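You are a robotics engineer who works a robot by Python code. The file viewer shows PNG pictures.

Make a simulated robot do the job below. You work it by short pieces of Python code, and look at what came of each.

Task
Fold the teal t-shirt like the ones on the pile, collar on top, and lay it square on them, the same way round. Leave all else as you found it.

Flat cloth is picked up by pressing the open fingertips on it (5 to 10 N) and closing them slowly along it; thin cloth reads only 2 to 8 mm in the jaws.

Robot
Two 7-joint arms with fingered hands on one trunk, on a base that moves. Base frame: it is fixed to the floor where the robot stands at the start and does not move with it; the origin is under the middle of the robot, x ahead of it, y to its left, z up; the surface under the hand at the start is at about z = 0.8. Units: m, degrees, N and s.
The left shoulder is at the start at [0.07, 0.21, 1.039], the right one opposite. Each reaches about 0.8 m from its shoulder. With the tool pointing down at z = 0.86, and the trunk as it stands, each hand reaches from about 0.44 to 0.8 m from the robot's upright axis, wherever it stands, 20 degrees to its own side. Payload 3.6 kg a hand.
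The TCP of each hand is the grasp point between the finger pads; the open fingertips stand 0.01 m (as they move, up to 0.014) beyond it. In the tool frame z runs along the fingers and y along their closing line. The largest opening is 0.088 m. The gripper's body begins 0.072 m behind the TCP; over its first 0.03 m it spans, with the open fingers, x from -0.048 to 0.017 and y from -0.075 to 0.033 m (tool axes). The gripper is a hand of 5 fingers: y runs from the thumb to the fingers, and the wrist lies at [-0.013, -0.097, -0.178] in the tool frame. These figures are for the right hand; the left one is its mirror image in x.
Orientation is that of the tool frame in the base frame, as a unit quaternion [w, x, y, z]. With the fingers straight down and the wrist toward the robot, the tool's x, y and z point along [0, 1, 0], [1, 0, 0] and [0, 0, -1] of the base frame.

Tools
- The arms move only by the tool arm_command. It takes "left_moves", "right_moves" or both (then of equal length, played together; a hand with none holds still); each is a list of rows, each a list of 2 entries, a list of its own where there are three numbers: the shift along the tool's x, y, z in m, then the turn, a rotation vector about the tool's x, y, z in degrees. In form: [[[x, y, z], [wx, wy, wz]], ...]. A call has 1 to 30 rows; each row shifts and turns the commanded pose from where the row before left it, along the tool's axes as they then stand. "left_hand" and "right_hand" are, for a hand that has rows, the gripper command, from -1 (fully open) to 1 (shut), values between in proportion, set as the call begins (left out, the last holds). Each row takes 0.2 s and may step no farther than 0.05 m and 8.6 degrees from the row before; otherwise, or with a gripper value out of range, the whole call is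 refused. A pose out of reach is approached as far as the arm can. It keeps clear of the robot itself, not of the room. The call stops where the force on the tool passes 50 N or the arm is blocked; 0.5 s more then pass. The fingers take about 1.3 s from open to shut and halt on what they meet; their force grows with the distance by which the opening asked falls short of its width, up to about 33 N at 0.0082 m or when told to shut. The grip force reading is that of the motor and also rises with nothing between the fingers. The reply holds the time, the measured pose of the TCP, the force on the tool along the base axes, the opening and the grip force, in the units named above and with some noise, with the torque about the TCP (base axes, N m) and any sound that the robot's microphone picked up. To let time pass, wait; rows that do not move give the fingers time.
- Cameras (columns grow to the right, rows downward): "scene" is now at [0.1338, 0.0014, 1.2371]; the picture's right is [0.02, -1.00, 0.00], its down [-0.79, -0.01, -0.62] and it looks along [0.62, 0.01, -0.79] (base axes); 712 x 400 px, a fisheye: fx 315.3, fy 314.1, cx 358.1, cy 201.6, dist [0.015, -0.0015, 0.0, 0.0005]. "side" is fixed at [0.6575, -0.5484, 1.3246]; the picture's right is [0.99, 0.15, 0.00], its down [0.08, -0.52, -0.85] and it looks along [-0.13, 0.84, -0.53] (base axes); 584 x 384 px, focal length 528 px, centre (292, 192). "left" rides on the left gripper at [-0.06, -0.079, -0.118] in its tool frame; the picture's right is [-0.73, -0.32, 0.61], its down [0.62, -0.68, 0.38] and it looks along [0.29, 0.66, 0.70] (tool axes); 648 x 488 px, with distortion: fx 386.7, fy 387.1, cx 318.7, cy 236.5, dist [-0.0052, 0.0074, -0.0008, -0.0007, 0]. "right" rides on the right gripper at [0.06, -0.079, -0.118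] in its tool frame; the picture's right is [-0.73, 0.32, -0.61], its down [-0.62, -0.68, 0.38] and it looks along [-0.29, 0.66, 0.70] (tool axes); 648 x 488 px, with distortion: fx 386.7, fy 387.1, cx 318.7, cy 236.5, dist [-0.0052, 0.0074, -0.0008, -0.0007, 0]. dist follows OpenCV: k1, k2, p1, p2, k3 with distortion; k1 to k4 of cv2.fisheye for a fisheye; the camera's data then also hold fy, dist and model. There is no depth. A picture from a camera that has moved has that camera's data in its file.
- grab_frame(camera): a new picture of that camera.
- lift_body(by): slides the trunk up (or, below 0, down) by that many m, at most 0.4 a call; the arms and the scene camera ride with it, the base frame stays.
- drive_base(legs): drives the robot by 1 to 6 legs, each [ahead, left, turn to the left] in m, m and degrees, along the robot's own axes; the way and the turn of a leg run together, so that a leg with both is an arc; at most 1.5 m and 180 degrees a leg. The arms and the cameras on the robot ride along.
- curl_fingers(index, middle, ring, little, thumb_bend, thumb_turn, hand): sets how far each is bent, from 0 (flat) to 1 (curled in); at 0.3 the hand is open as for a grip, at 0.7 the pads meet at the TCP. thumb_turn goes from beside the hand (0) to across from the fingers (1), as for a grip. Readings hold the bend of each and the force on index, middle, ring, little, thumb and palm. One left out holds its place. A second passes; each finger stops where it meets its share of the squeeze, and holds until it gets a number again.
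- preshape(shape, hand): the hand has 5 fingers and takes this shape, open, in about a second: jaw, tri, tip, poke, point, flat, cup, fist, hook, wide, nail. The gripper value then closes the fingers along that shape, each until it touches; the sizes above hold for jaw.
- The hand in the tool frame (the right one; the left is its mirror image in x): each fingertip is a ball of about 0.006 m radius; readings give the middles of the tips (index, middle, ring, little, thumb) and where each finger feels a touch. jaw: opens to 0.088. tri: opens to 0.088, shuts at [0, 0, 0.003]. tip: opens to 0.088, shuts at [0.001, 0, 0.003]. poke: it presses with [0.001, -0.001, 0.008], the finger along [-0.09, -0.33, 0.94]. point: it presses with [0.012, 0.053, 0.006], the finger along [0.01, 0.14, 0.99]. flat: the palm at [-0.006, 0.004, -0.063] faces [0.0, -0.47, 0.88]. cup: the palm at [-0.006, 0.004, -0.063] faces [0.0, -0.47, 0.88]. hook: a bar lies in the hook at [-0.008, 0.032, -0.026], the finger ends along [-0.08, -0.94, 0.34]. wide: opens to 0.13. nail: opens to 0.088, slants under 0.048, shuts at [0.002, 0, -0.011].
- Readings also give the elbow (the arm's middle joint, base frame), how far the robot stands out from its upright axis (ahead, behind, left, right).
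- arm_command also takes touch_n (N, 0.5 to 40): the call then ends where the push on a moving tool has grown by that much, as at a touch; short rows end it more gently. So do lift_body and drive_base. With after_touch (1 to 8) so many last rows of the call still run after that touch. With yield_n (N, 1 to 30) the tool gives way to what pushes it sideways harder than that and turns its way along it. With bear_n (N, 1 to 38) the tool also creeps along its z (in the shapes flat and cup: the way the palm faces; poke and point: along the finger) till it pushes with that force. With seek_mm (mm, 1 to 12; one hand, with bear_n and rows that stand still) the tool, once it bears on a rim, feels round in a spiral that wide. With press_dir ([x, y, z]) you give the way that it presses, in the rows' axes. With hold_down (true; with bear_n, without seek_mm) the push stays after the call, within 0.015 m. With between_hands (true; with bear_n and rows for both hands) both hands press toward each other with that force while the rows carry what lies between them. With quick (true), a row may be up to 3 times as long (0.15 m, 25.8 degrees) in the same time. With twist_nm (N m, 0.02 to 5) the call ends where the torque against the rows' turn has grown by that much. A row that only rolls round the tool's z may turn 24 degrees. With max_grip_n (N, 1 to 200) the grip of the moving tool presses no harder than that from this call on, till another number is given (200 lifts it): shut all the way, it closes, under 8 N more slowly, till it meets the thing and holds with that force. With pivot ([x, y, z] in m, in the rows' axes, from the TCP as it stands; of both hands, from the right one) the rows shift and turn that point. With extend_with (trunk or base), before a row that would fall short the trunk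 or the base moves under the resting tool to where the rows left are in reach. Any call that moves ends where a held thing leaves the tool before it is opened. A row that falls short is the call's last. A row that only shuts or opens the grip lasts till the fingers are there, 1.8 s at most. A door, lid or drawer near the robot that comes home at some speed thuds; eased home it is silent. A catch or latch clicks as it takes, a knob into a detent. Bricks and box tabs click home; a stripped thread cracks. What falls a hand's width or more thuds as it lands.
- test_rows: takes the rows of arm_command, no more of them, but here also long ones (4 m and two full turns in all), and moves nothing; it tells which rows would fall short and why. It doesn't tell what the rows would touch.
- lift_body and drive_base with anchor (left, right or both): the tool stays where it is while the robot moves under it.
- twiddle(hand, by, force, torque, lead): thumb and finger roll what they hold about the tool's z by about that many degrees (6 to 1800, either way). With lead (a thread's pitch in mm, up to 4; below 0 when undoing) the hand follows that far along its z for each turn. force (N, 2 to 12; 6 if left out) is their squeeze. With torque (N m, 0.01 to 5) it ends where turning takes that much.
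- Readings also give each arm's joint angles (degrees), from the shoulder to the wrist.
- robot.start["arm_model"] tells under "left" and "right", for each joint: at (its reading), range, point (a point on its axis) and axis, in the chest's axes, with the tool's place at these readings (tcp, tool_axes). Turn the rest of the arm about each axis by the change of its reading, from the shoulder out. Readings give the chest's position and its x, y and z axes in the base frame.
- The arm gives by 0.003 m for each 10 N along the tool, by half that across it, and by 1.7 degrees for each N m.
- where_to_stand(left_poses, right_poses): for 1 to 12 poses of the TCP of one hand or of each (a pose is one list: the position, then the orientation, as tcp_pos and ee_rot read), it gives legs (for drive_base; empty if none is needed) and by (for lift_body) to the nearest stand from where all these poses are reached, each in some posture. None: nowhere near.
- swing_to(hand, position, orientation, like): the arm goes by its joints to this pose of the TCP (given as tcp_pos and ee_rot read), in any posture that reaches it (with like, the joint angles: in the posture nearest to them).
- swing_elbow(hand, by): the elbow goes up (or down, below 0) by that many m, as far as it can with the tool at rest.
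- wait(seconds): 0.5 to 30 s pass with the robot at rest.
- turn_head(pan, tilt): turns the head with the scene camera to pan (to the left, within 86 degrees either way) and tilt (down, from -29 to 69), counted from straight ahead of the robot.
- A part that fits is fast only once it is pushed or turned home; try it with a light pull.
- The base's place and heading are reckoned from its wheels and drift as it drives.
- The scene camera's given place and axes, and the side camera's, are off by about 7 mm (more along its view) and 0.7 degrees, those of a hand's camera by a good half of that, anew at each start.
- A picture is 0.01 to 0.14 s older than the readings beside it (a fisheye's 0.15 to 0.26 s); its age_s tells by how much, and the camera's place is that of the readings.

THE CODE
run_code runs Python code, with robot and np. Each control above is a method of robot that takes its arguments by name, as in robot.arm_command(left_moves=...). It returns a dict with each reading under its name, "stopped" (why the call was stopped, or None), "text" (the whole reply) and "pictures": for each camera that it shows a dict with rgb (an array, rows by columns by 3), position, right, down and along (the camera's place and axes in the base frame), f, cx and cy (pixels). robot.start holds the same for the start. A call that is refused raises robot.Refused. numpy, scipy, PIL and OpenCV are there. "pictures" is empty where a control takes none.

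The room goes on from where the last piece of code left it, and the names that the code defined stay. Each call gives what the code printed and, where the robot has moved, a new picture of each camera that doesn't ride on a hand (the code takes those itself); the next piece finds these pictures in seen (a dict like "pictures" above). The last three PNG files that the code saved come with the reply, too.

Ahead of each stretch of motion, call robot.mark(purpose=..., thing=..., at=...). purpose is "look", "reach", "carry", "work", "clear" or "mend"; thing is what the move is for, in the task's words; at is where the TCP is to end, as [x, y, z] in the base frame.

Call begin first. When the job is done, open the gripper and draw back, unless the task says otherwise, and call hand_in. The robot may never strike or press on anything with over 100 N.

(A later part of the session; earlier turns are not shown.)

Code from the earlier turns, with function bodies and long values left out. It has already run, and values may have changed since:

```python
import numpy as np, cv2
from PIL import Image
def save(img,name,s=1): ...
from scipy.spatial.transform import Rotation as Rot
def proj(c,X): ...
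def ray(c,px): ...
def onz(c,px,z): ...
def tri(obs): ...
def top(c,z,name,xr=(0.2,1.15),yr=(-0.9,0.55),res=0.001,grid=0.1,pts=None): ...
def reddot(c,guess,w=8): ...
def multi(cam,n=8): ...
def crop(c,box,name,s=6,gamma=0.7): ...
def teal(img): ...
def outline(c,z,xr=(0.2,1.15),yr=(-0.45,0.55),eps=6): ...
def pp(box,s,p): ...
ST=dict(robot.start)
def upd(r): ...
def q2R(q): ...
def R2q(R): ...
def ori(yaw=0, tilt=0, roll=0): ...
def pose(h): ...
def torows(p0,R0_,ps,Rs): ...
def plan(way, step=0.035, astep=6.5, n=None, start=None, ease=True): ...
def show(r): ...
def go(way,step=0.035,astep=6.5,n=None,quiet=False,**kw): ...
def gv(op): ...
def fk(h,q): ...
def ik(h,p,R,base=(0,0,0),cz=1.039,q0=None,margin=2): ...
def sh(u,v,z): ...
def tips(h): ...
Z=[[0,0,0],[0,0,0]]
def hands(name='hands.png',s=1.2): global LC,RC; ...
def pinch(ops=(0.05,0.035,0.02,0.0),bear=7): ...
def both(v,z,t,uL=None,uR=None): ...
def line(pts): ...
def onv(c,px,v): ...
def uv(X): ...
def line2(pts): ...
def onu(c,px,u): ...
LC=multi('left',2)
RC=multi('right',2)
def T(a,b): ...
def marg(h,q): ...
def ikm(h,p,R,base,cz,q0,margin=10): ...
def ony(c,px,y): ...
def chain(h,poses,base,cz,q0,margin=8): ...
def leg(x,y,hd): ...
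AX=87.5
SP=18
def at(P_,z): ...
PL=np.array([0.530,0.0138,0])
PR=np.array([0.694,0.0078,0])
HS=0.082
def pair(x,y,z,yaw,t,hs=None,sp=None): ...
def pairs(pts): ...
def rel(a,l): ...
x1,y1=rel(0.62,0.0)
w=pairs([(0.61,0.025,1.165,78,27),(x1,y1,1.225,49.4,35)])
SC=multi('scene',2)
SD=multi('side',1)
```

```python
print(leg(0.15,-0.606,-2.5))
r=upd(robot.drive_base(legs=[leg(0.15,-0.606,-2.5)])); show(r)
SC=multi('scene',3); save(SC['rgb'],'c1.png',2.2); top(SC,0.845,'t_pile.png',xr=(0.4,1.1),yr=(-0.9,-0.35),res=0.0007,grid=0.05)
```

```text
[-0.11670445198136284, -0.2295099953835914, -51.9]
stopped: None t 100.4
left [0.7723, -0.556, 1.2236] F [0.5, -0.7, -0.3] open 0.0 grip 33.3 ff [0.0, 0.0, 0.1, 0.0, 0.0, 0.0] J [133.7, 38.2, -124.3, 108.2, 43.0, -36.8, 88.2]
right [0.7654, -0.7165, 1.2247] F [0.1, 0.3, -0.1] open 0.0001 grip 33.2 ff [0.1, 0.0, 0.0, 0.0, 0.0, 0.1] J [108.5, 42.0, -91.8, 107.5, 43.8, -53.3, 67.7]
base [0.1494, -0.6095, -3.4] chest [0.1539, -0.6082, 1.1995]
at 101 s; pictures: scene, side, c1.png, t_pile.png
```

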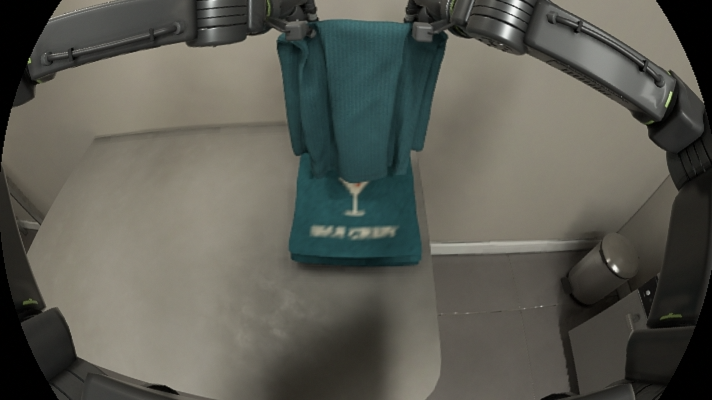

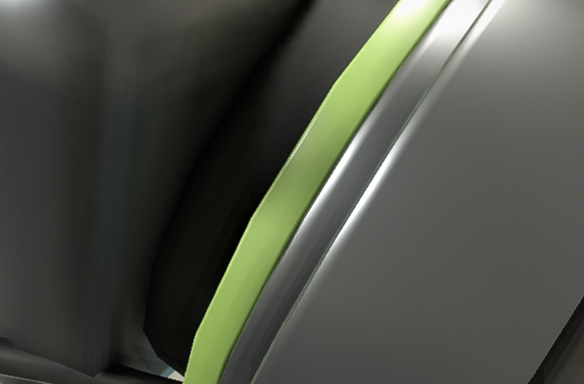

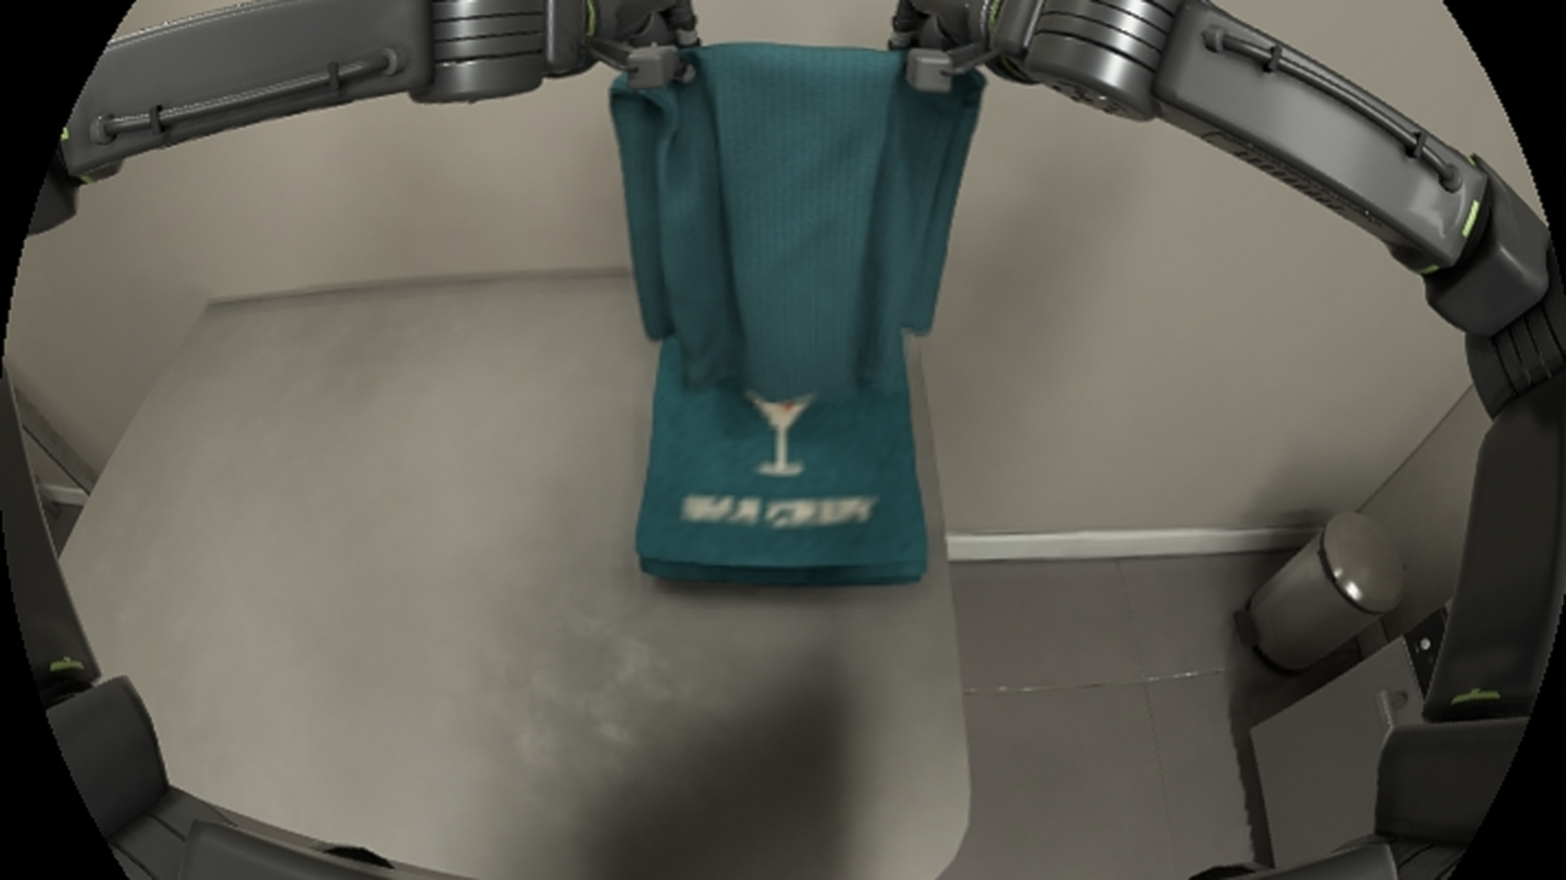

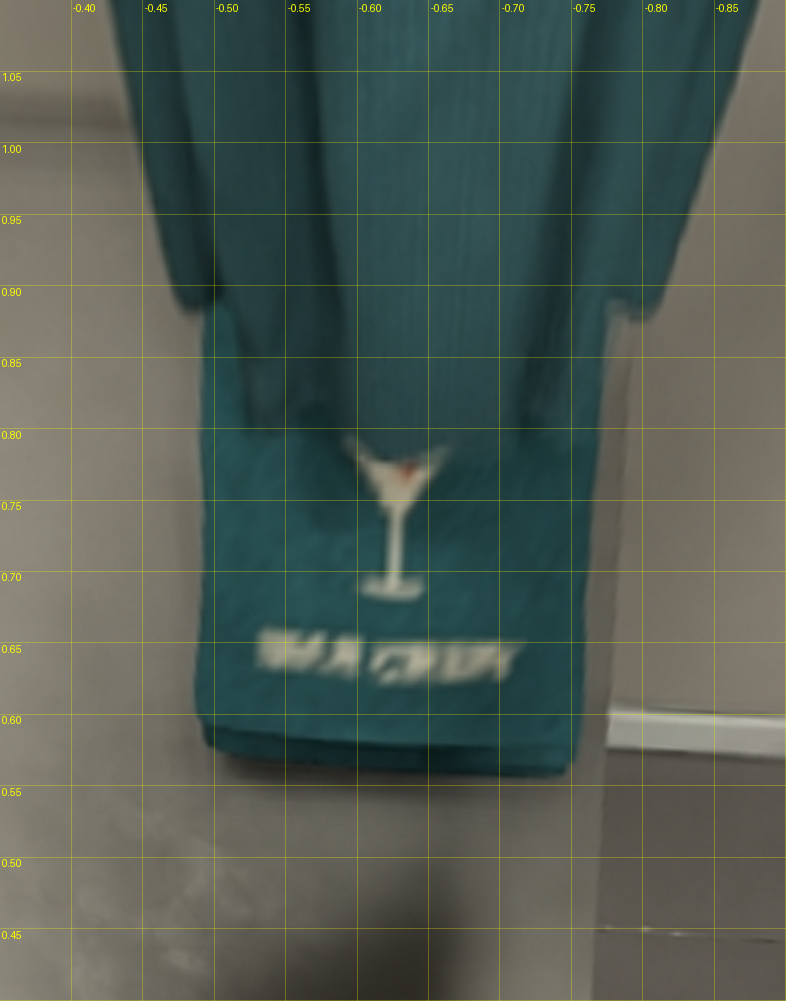

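```python
print('TCP px',proj(SC,[ST['left_tcp_pos'],ST['right_tcp_pos']]), [proj(SC,t).round(1).tolist() for t in (tips('left')[4],tips('right')[4])])
def cy(x): return -0.622-(x-0.6)*np.tan(np.radians(2.7))
def lay(pts): return pairs([(x,cy(x),z,-2.7,t) for x,z,t in pts])
for tl in(25,35,45):
    pts=[(0.90,1.225,42),(0.96,1.195,48),(0.90,1.155,48),(0.82,1.125,46),(0.72,1.055,42),(0.65,0.98,(tl+42)/2),(0.61,0.92,tl),(0.598,0.882,tl),(0.56,0.89,tl)]
    pl=plan(lay(pts),0.04); print(tl,len(pl['left_moves']),robot.test_rows(**pl)['text'][:500])
crop(SC,(250,0,470,290),'c1.png',4,gamma=0.6)
```

```text
TCP px [[306.607  26.523]
 [410.014  25.878]] [[308.4, 32.5], [413.5, 31.5]]
25 22 every row is in reach
left fingertips at the last pose, as now bent (base frame): [[0.57, -0.547, 0.888], [0.572, -0.531, 0.888], [0.573, -0.518, 0.89], [0.574, -0.505, 0.9], [0.556, -0.542, 0.884]]
right fingertips at the last pose, as now bent (base frame): [[0.56, -0.695, 0.888], [0.564, -0.711, 0.889], [0.565, -0.724, 0.89], [0.56, -0.739, 0.9], [0.549, -0.709, 0.883]]
35 22 every row is in reach
left fingertips at the last pose, as now bent (base frame): [[0.57, -0.547, 0.89], [0.573, -0.531, 0.889], [0.573, -0.518, 0.889], [0.572, -0.505, 0.899], [0.557, -0.543, 0.883]]
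right fingertips at the last pose, as now bent (base frame): [[0.561, -0.695, 0.889], [0.564, -0.711, 0.89], [0.565, -0.724, 0.891], [0.558, -0.739, 0.899], [0.55, -0.708, 0.882]]
45 22 every row is in reach
left fingertips at the last pose, as now bent (base frame): [[0.57, -0.547, 0.89], [0.573, -0.531, 0.889], [0.573, -0.518, 0.889], [0.571, -0.504, 0.898], [0.559, -0.543, 0.881]]
right fingertips at the last pose, as now bent (base frame): [[0.561, -0.695, 0.89], [0.564, -0.711, 0.891], [0.565, -0.724, 0.891], [0.557, -0.74, 0.897], [0.552, -0.708, 0.881]]
at 103 s; pictures: scene, side, c1.png
```

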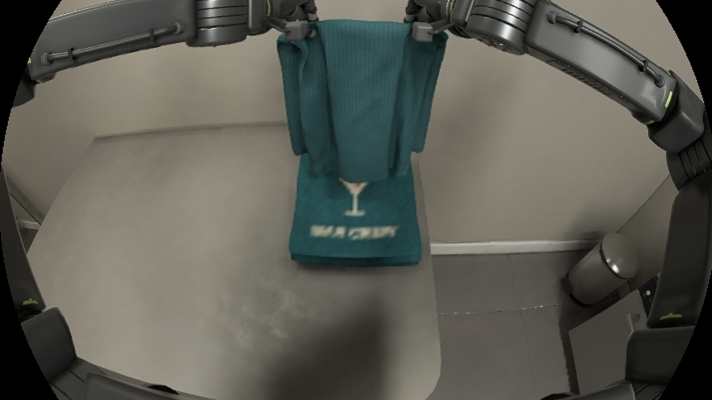

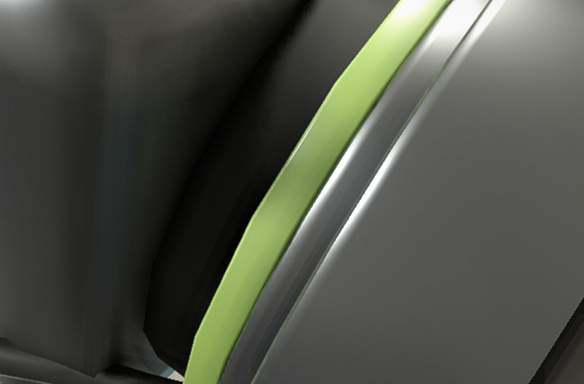

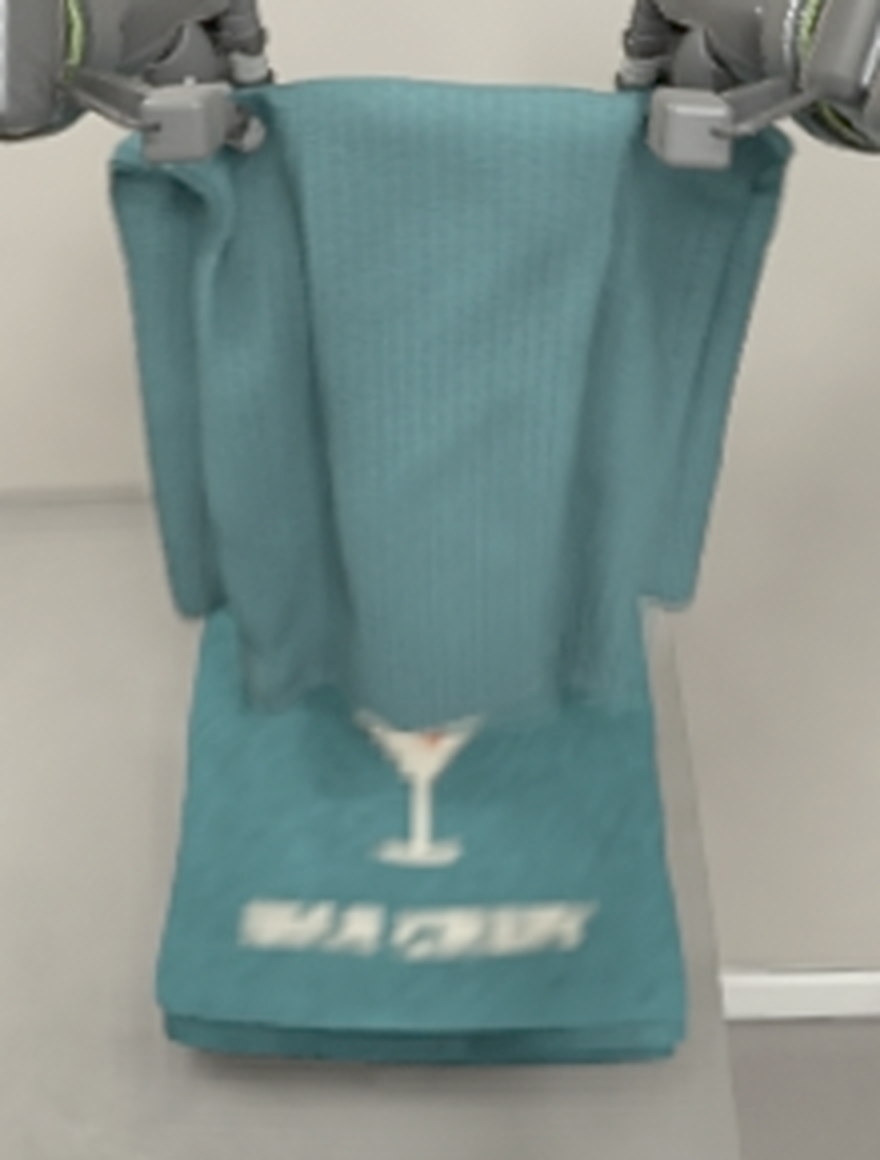

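```python
def cy(x): return -0.616-(x-0.6)*np.tan(np.radians(2.8))
robot.mark(purpose='carry',thing='teal t-shirt',at=[0.6,float(cy(0.6)),0.882])
r=go(lay([(0.90,1.22,41),(0.952,1.185,45)]),step=0.018)
SC=multi('scene',3); crop(SC,(250,0,470,290),'c1.png',4,gamma=0.6); top(SC,0.845,'t_pile.png',xr=(0.4,1.1),yr=(-0.9,-0.35),res=0.0007,grid=0.05)
```

```text
stopped: None t 106.3
left [0.9581, -0.5544, 1.187] F [0.1, -0.1, -1.7] open 0.0 grip 32.7 ff [0.0, 0.0, 0.0, 0.1, 0.0, 0.1] J [105.7, 22.5, -113.2, 58.5, 27.8, -14.3, 85.2]
right [0.9473, -0.7153, 1.1843] F [0.5, 0.5, 0.4] open 0.0001 grip 33.4 ff [0.0, 0.1, 0.1, 0.1, 0.0, 0.0] J [94.8, 19.6, -90.4, 56.3, 35.4, -21.3, 58.3]
base [0.1494, -0.6095, -3.4] chest [0.1557, -0.6079, 1.1998]
at 107 s; pictures: scene, side, c1.png, t_pile.png
```

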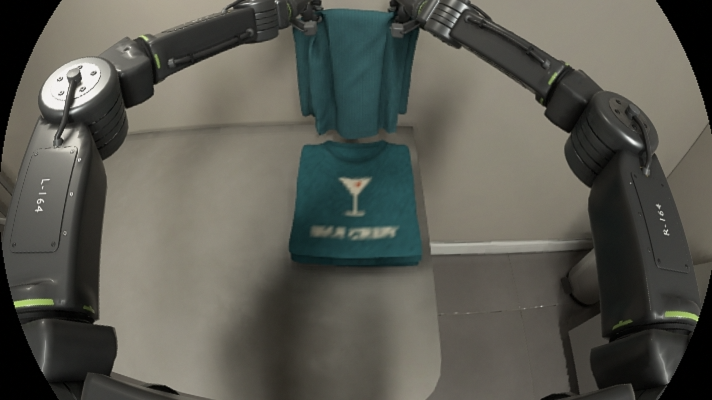

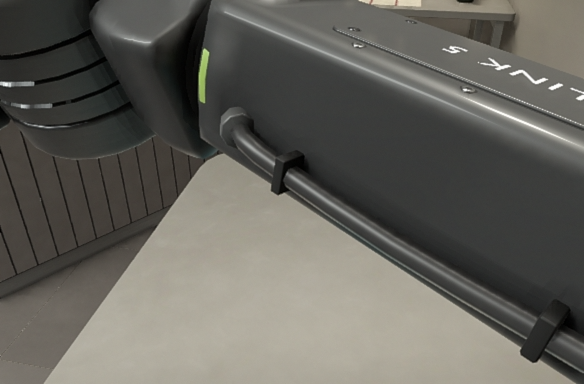

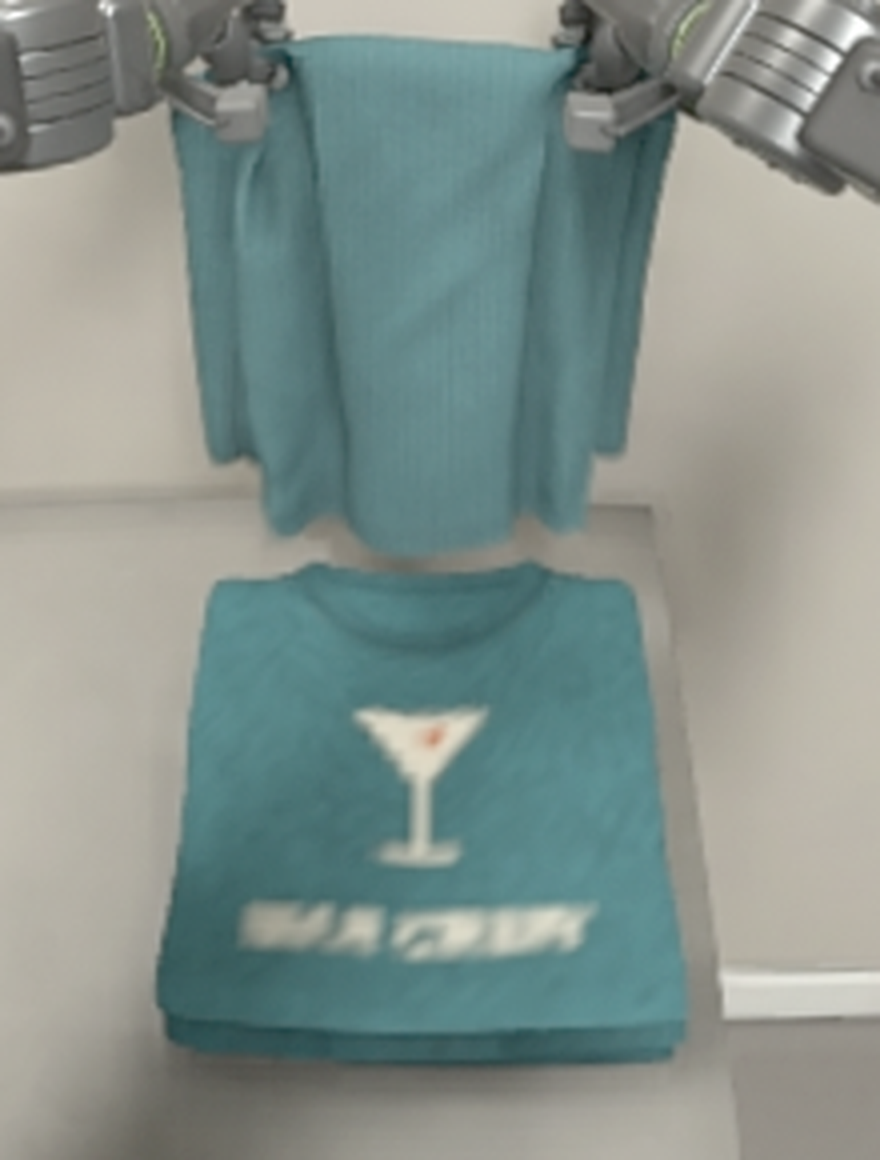

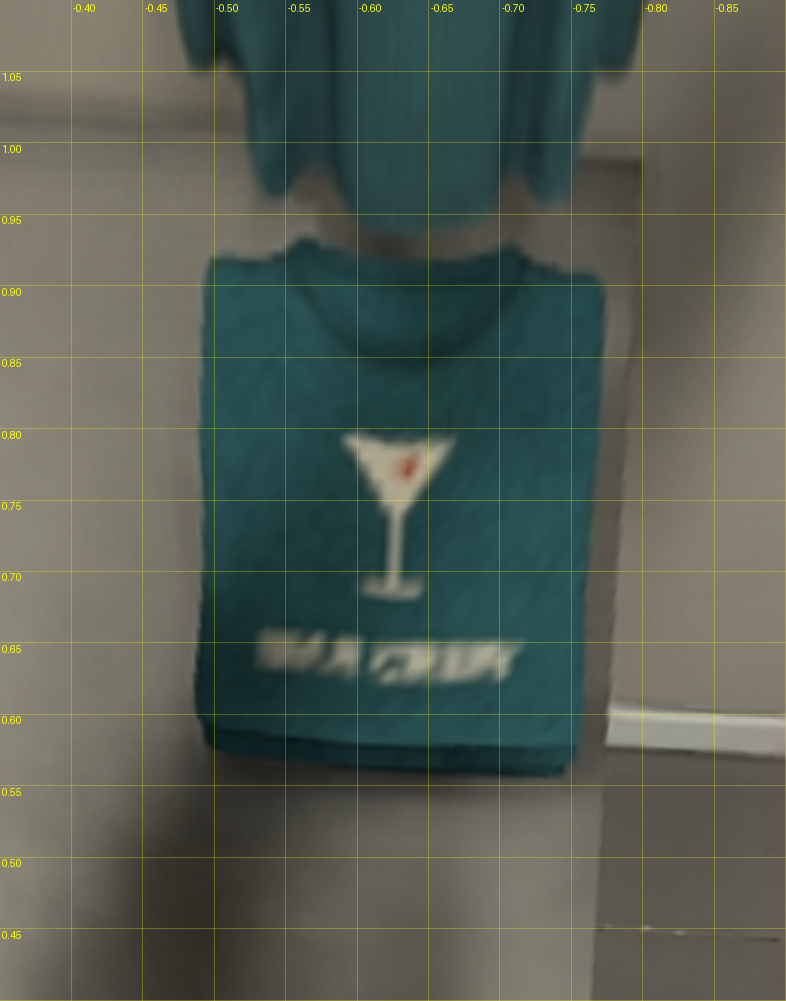

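```python
PILE=SC
w=lay([(0.971,1.166,47),(0.962,1.147,47),(0.90,1.136,46),(0.82,1.112,44),(0.73,1.058,41)])
print(robot.test_rows(**plan(w,0.016))['text'][:60])
r=go(w,step=0.016)
SC=multi('scene',2); crop(SC,(250,0,470,290),'c1.png',4,gamma=0.6); hands()
```

```text
every row is in reach
left fingertips at the last pose, as n
stopped: None t 113.2
left [0.7332, -0.5403, 1.0562] F [0.3, -0.5, -1.0] open 0.0 grip 33.0 ff [0.0, 0.0, 0.0, 0.0, 0.0, 0.1] J [87.5, 51.7, -101.4, 122.9, -1.9, -54.0, 94.2]
right [0.7263, -0.7032, 1.0586] F [0.0, 0.0, -1.2] open 0.0001 grip 32.4 ff [0.1, 0.0, 0.0, 0.1, 0.0, 0.0] J [69.2, 44.8, -79.8, 120.8, 0.9, -57.6, 78.4]
base [0.1494, -0.6095, -3.4] chest [0.1544, -0.608, 1.1979]
at 113 s; pictures: scene, side, c1.png, hands.png
```

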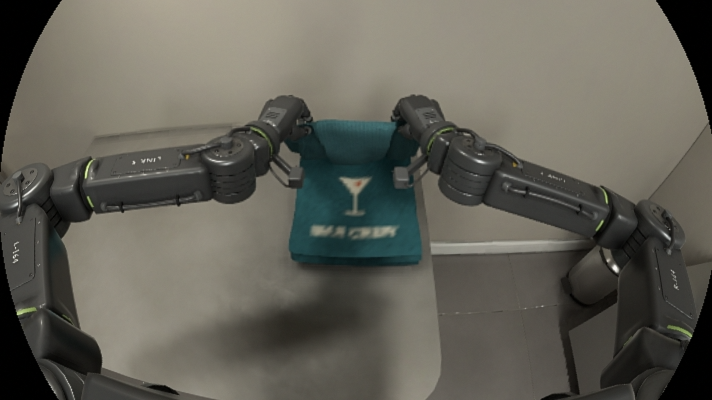

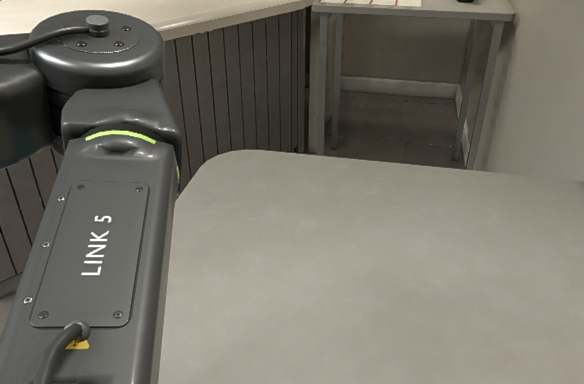

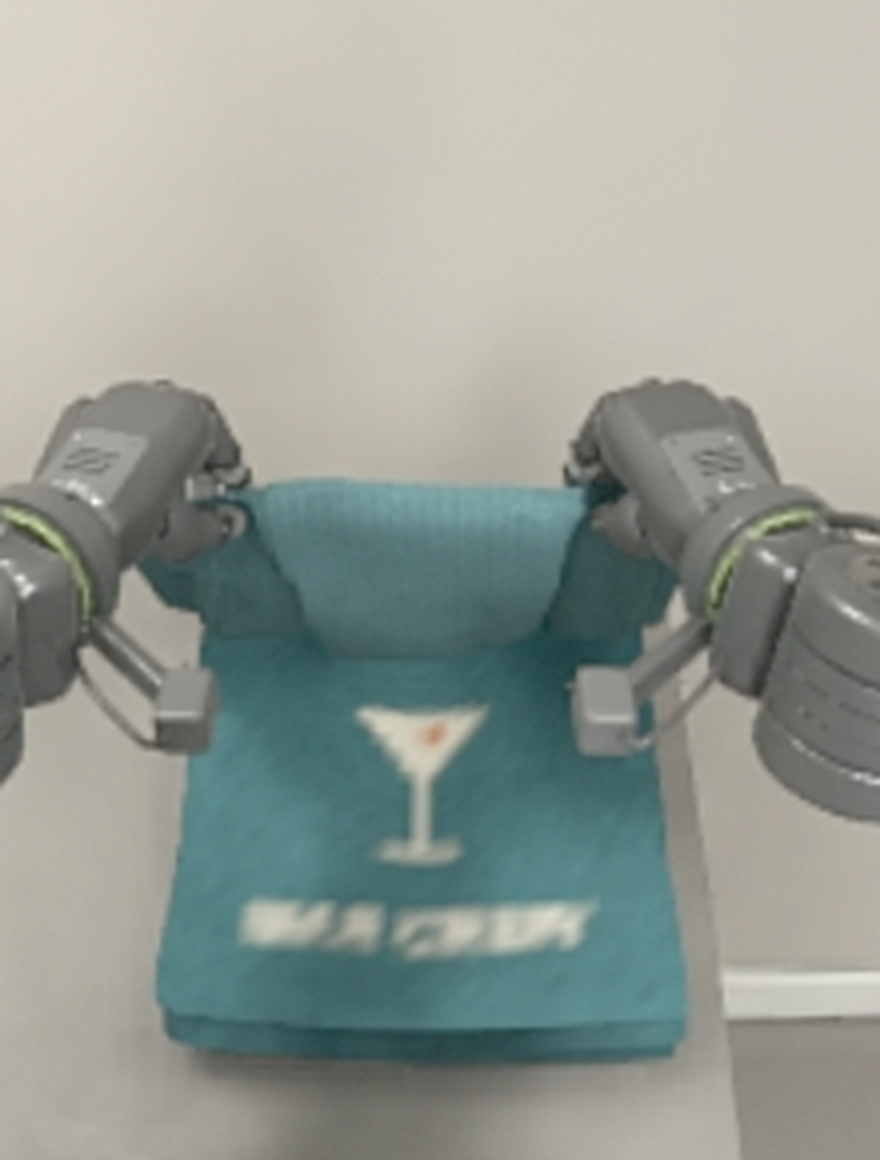

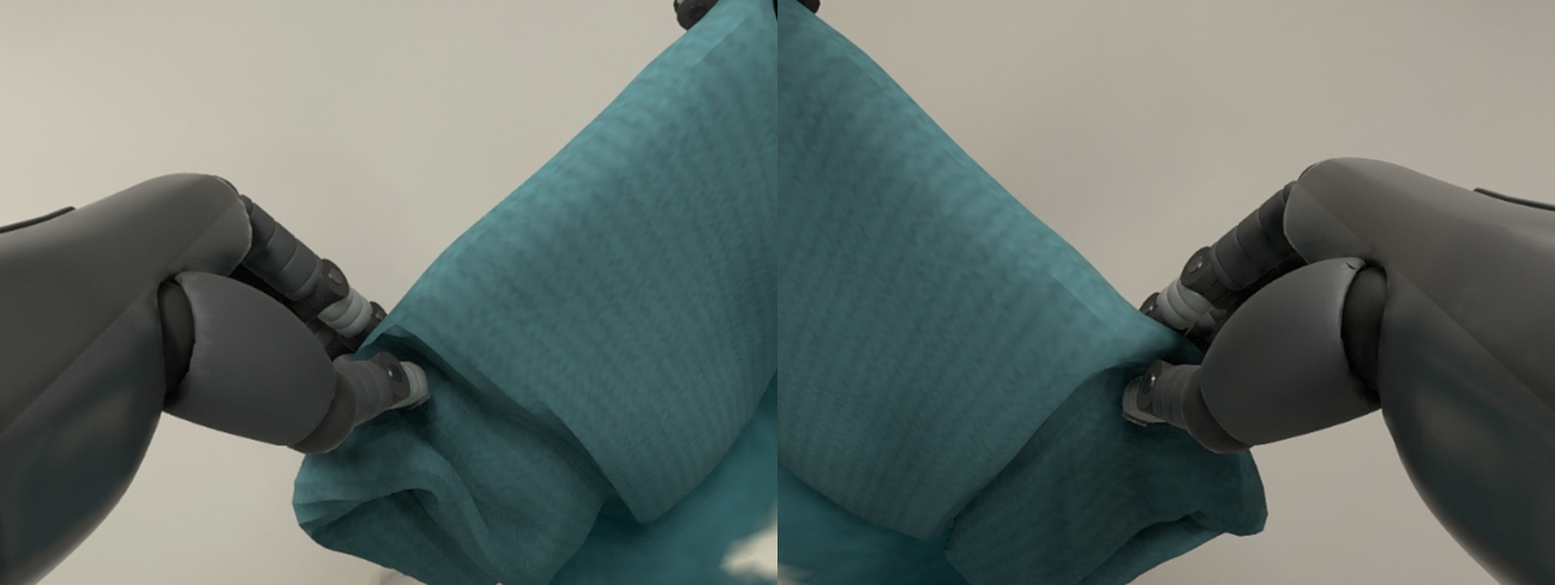

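```python
r=go(lay([(0.66,0.985,40),(0.625,0.925,40),(0.61,0.895,40)]),step=0.014)
SC=multi('scene',2); crop(SC,(230,100,490,330),'c1.png',4.5,gamma=0.6); hands()
top(SC,0.88,'t_pile.png',xr=(0.4,1.1),yr=(-0.9,-0.35),res=0.0007,grid=0.05,pts=[(0.92,-0.497),(0.905,-0.772),(0.59,-0.487),(0.578,-0.755),(0.932,-0.565),(0.928,-0.708)])
```

```text
stopped: None t 117.2
left [0.6122, -0.534, 0.8962] F [0.5, -0.1, -0.4] open 0.0 grip 33.0 ff [0.1, 0.0, 0.0, 0.0, 0.0, 0.0] J [62.5, 51.7, -112.6, 128.3, -37.3, -68.3, 107.6]
right [0.6053, -0.6992, 0.8956] F [0.9, 1.7, -0.8] open 0.0001 grip 33.0 ff [0.0, 0.0, 0.0, 0.0, 0.0, 0.1] J [43.4, 47.7, -90.3, 126.7, -35.6, -62.7, 92.3]
base [0.1494, -0.6095, -3.4] chest [0.1521, -0.6085, 1.1987]
at 118 s; pictures: scene, side, c1.png, hands.png, t_pile.png
```

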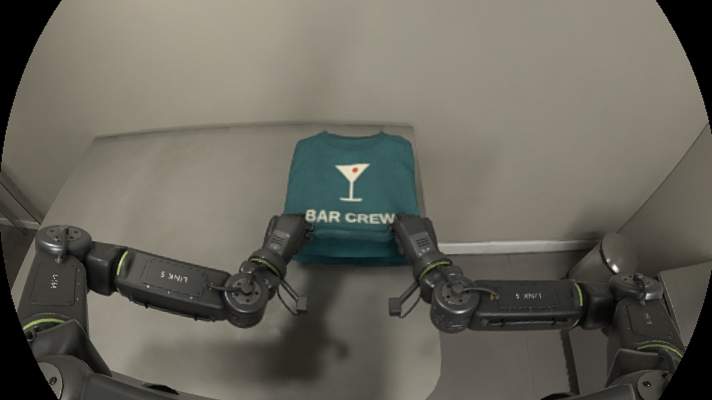

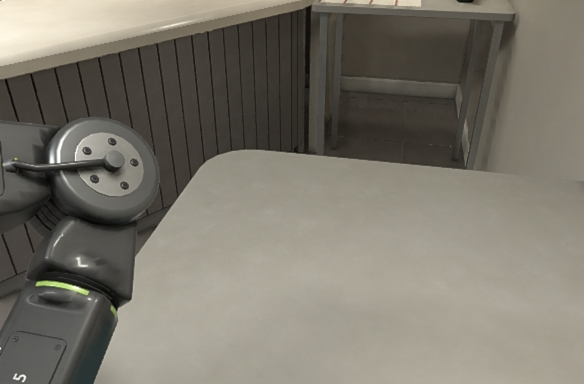

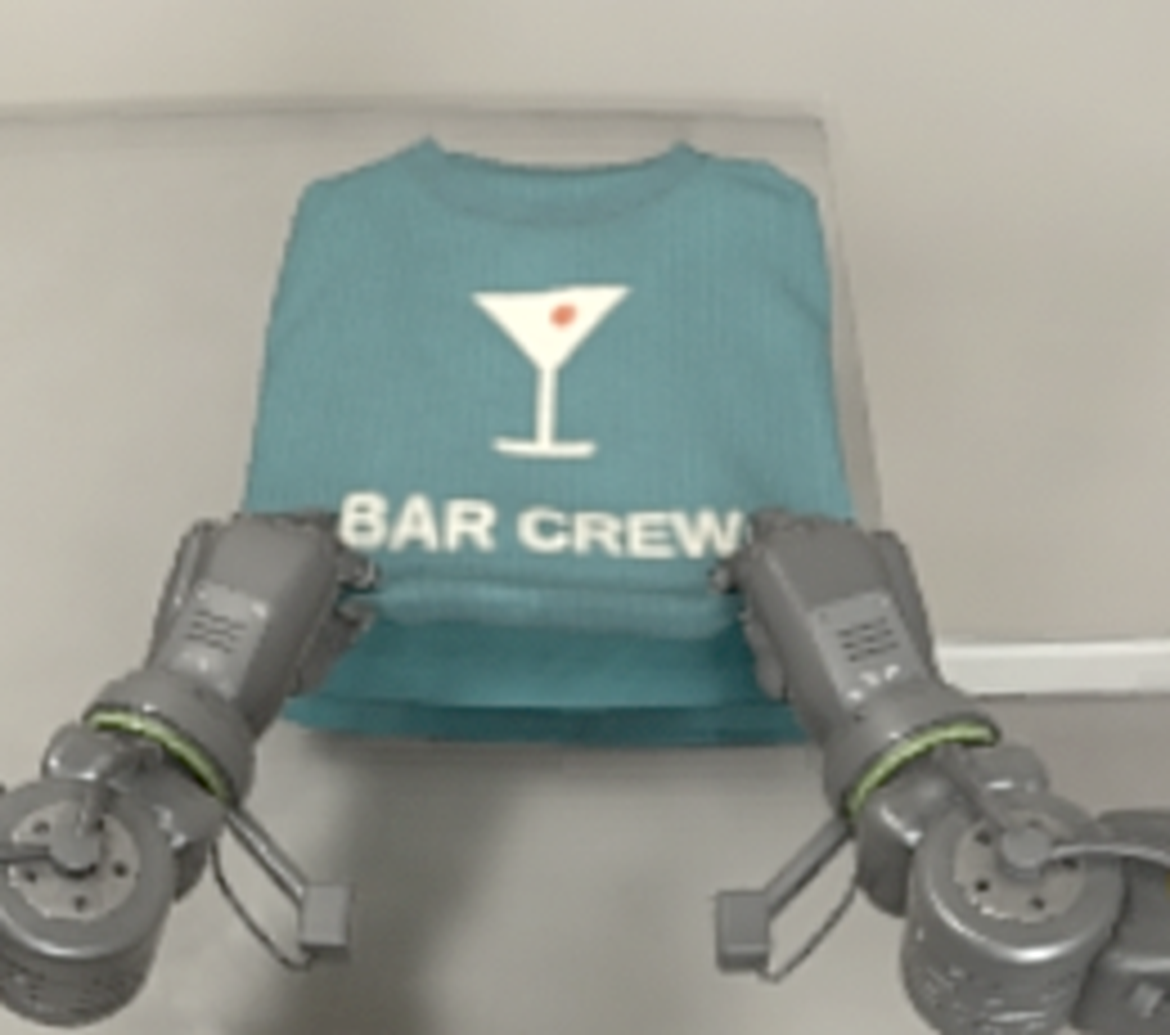

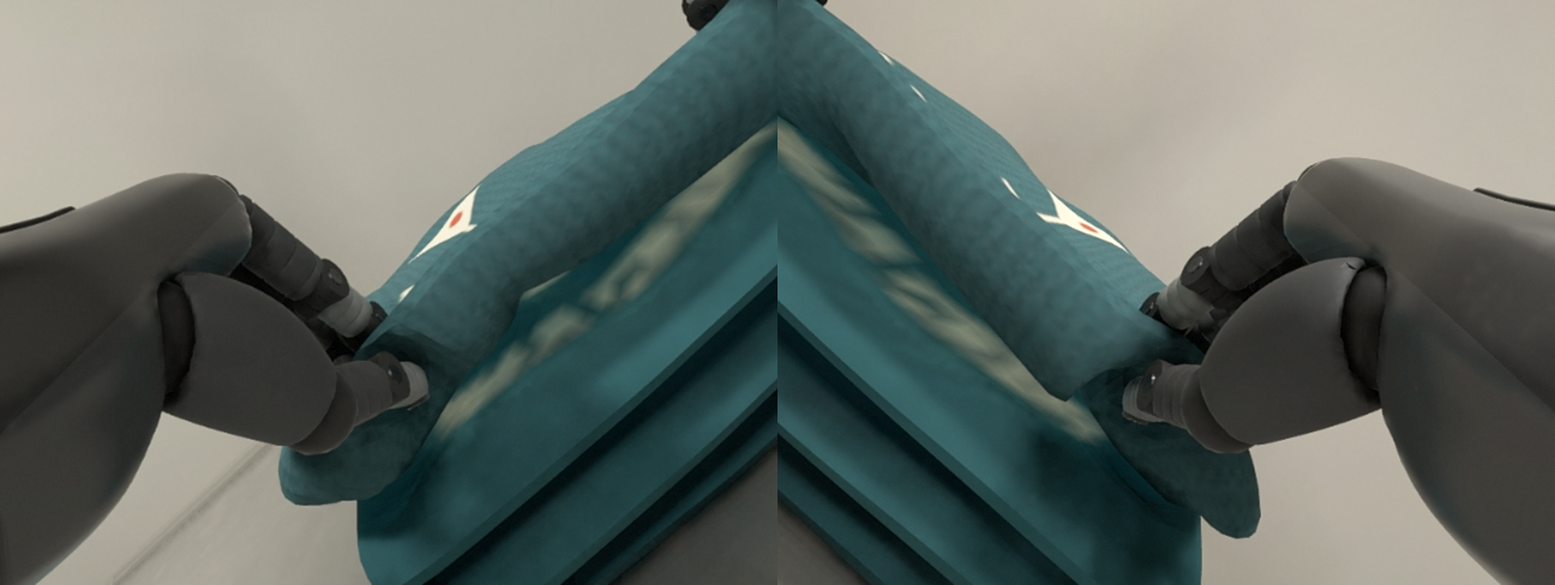

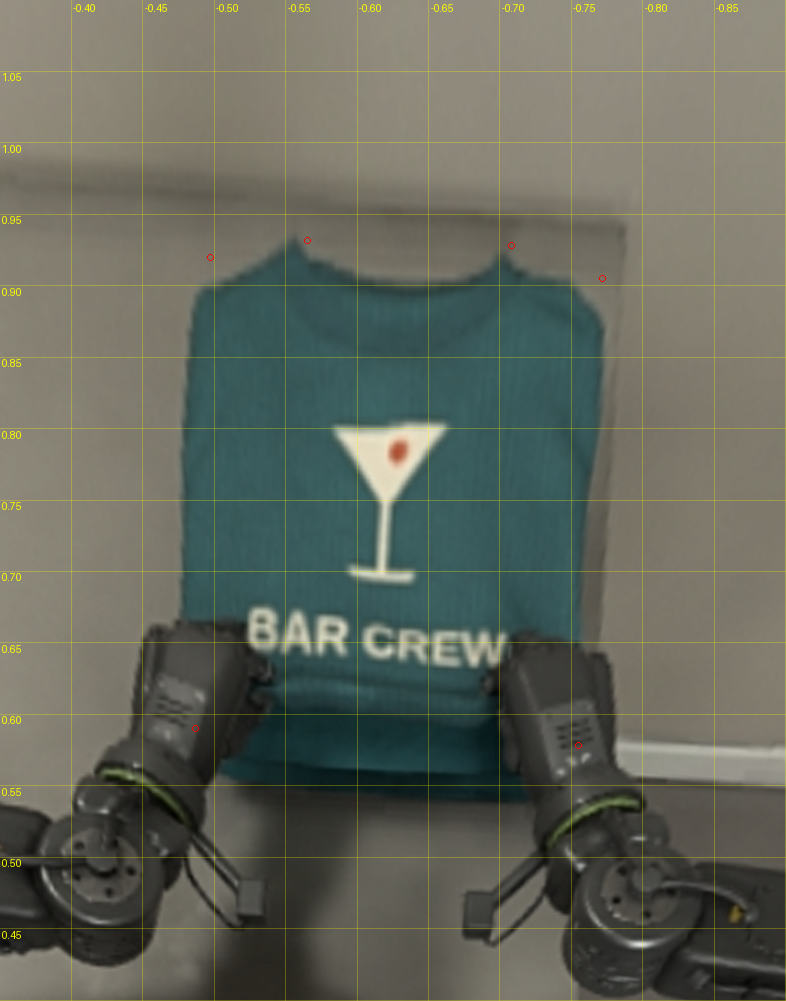

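```python
o=[(SC,reddot(SC,(355,170),4)),(LC,reddot(LC,(380,183),8)),(RC,reddot(RC,(259,189),8))]; print('olive',tri(o),tri(o[1:]))
# pile top near edge, as a line in the hand cameras
for z in(0.835,0.845,0.855):
    print(z,[onz(LC,(p[0]/1.2,p[1]/1.2),z).round(3).tolist() for p in[(402,582),(775,264)]],[onz(RC,((p[0]-778)/1.2,p[1]/1.2),z).round(3).tolist() for p in[(780,300),(1105,582)]], onz(PILE,(356,257),z).round(3))
print('corners',[onz(LC,(282/1.2,495/1.2),z).round(3) for z in(0.87,0.88,0.89)],[onz(RC,((1255-778)/1.2,530/1.2),z).round(3) for z in(0.87,0.88,0.89)])
```

```text
olive (array([ 0.767, -0.627,  0.897]), [array([-0.7,  0.1]), array([1.4, 0.4]), array([ 1.8, -0.3])]) (array([ 0.766, -0.626,  0.897]), [array([1. , 0.9]), array([ 0.8, -1.1])])
0.835 [[0.619, -0.486, 0.835], [0.6, -0.651, 0.835]] [[0.595, -0.597, 0.835], [0.598, -0.736, 0.835]] [ 0.586 -0.624  0.835]
0.845 [[0.603, -0.492, 0.845], [0.586, -0.64, 0.845]] [[0.582, -0.605, 0.845], [0.584, -0.73, 0.845]] [ 0.581 -0.623  0.845]
0.855 [[0.587, -0.497, 0.855], [0.573, -0.629, 0.855]] [[0.568, -0.613, 0.855], [0.57, -0.725, 0.855]] [ 0.575 -0.623  0.855]
corners [array([ 0.675, -0.456,  0.87 ]), array([ 0.643, -0.469,  0.88 ]), array([ 0.61 , -0.482,  0.89 ])] [array([ 0.631, -0.777,  0.87 ]), array([ 0.605, -0.762,  0.88 ]), array([ 0.579, -0.748,  0.89 ])]
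at 118 s; pictures: none, as the robot has not moved
```

```python
xe=0.601; ye=cy(xe)-0.005
r=go(pairs([(xe,ye,0.878,-2.7,40)]),step=0.008)
robot.mark(purpose='clear',thing='teal t-shirt',at=[0.53,float(ye+0.13),0.99])
r=upd(robot.arm_command(left_moves=[Z]*3,right_moves=[Z]*3,left_hand=gv(0.034),right_hand=gv(0.034))); show(r)
w=pairs([(xe-0.035,ye+0.002,0.903,-2.7,40,0.092),(xe-0.055,ye+0.003,0.94,-2.7,37,0.11)])
print(robot.test_rows(**plan(w,0.015))['text'][:60])
r=go(w,step=0.015)
SC=multi('scene',2); crop(SC,(230,100,490,330),'c1.png',4.5,gamma=0.6); hands()
```

```text
stopped: None t 118.8
left [0.606, -0.538, 0.8787] F [2.4, 0.1, 4.7] open 0.0 grip 33.1 ff [0.0, 0.0, 0.1, 0.0, 0.1, 0.1] J [59.9, 50.0, -113.0, 126.3, -39.9, -69.1, 108.0]
right [0.5954, -0.703, 0.8786] F [0.6, 2.1, 3.0] open 0.0001 grip 33.1 ff [0.0, 0.1, 0.0, 0.0, 0.1, 0.1] J [40.5, 47.8, -90.8, 125.2, -39.7, -62.5, 94.5]
base [0.1494, -0.6095, -3.4] chest [0.1525, -0.6086, 1.199]
stopped: None t 122.4
left [0.6063, -0.5381, 0.8804] F [-0.5, 0.3, 3.0] open 0.0339 grip 0.1 ff [0.0, 0.1, 0.0, 0.0, 3.4, 0.0] J [60.0, 50.1, -112.9, 126.5, -39.7, -69.0, 107.8]
right [0.5969, -0.7028, 0.8767] F [-0.3, -1.1, 1.0] open 0.0352 grip 0.2 ff [0.0, 0.0, 0.0, 0.0, 0.6, 0.1] J [40.5, 47.6, -90.8, 125.0, -39.5, -62.5, 94.5]
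base [0.1494, -0.6095, -3.4] chest [0.1523, -0.609, 1.1989]
left hand would fall short: row 8 (row 8: joint 4 at its end
stopped: None t 124.4
left [0.5532, -0.5102, 0.9305] F [-0.7, 0.9, 0.0] open 0.0334 grip 0.1 ff [0.1, 0.1, 0.0, 0.0, 0.0, 0.0] J [54.5, 62.4, -106.2, 143.9, -37.0, -69.7, 97.3]
right [0.5431, -0.7277, 0.9367] F [-0.5, 0.9, 0.6] open 0.0331 grip 0.0 ff [0.1, 0.1, 0.0, 0.1, 0.0, 0.0] J [40.8, 58.5, -89.5, 143.8, -33.3, -67.7, 87.6]
base [0.1494, -0.6095, -3.4] chest [0.1523, -0.6091, 1.1991]
at 124 s; pictures: scene, side, c1.png, hands.png
```

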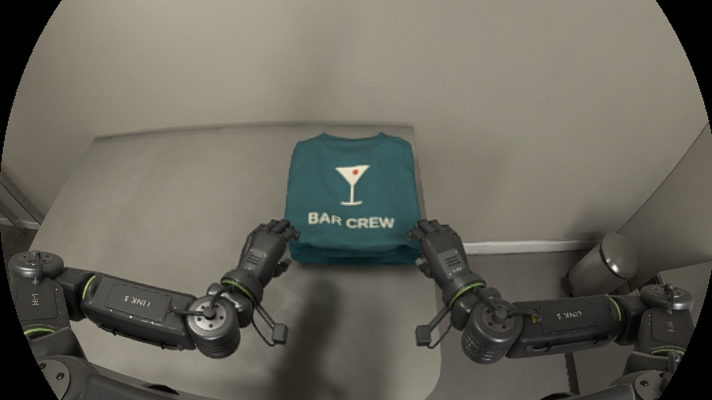

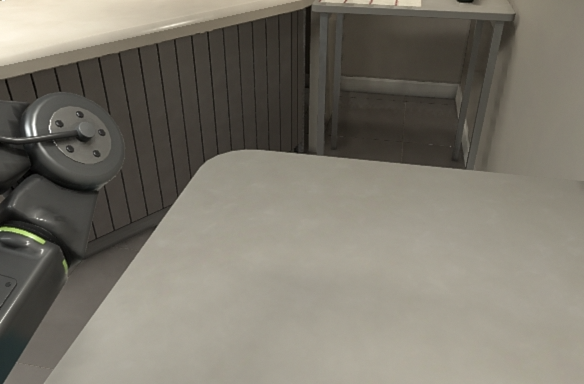

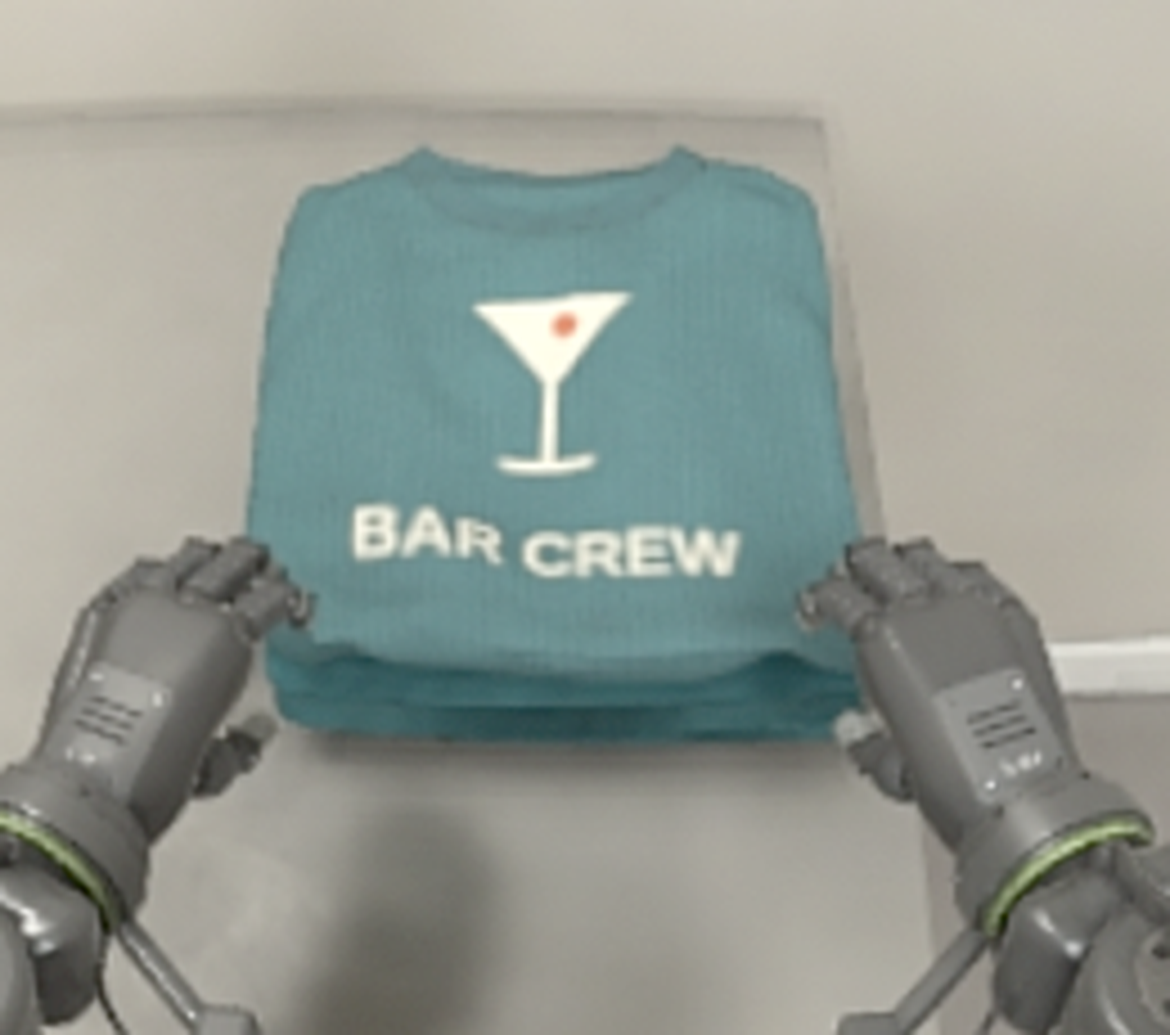

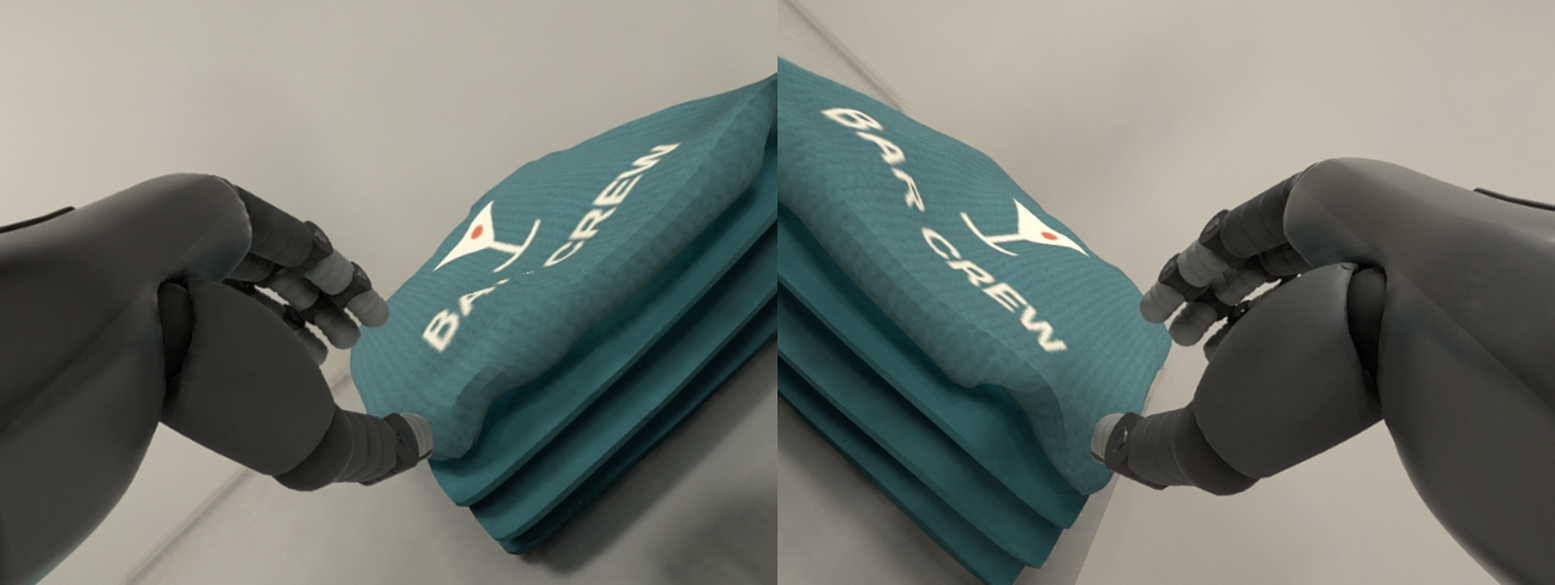

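```python
SC=multi('scene',4); LC=multi('left',2); RC=multi('right',2)
o=[(SC,reddot(SC,(355,172),4)),(LC,reddot(LC,(397,194),8)),(RC,reddot(RC,(226,198),8))]; print('olive',tri(o))
def T3(s,l,r_): 
    X,e=tri([(SC,np.array([230+(s[0]+.5)/4.5-.5,100+(s[1]+.5)/4.5-.5])),(LC,np.array(l)/1.2),(RC,(np.array(r_)-[778,0])/1.2)]); return X.round(3),np.round(e,1).tolist()
print('foot',T3((548,468),(521,252),(992,240)))
print('B low left',T3((356,556),(441,353),(822,110)))
print('W top right',T3((738,533),(678,143),(1060,317)))
ref=[(0.92,-0.497),(0.905,-0.772),(0.59,-0.487),(0.578,-0.755),(0.932,-0.565),(0.928,-0.708)]
top(SC,0.878,'a.png',xr=(0.5,1.0),yr=(-0.85,-0.42),res=0.0006,grid=0.05,pts=ref)
top(PILE,0.845,'b.png',xr=(0.5,1.0),yr=(-0.85,-0.42),res=0.0006,grid=0.05,pts=ref)
Image.fromarray(np.hstack([np.array(Image.open('a.png')),np.array(Image.open('b.png'))])).save('ab.png')
crop(LC,(270,40,648,480),'c1.png',2.4,gamma=0.6); crop(RC,(0,30,380,488),'c2.png',2.4,gamma=0.6)
```

```text
olive (array([ 0.762, -0.627,  0.896]), [array([-0.8,  0.2]), array([1.1, 0.4]), array([2.1, 0.1])])
foot (array([ 0.683, -0.617,  0.885]), [[-0.6, -0.5], [0.8, -1.8], [-1.4, 1.1]])
B low left (array([ 0.626, -0.532,  0.896]), [[-1.2, 1.1], [-1.2, -2.0], [4.4, 3.4]])
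W top right (array([ 0.629, -0.694,  0.894]), [[-2.6, 2.7], [-15.7, -5.9], [3.4, 13.5]])
at 124 s; pictures: ab.png, c1.png, c2.png
```

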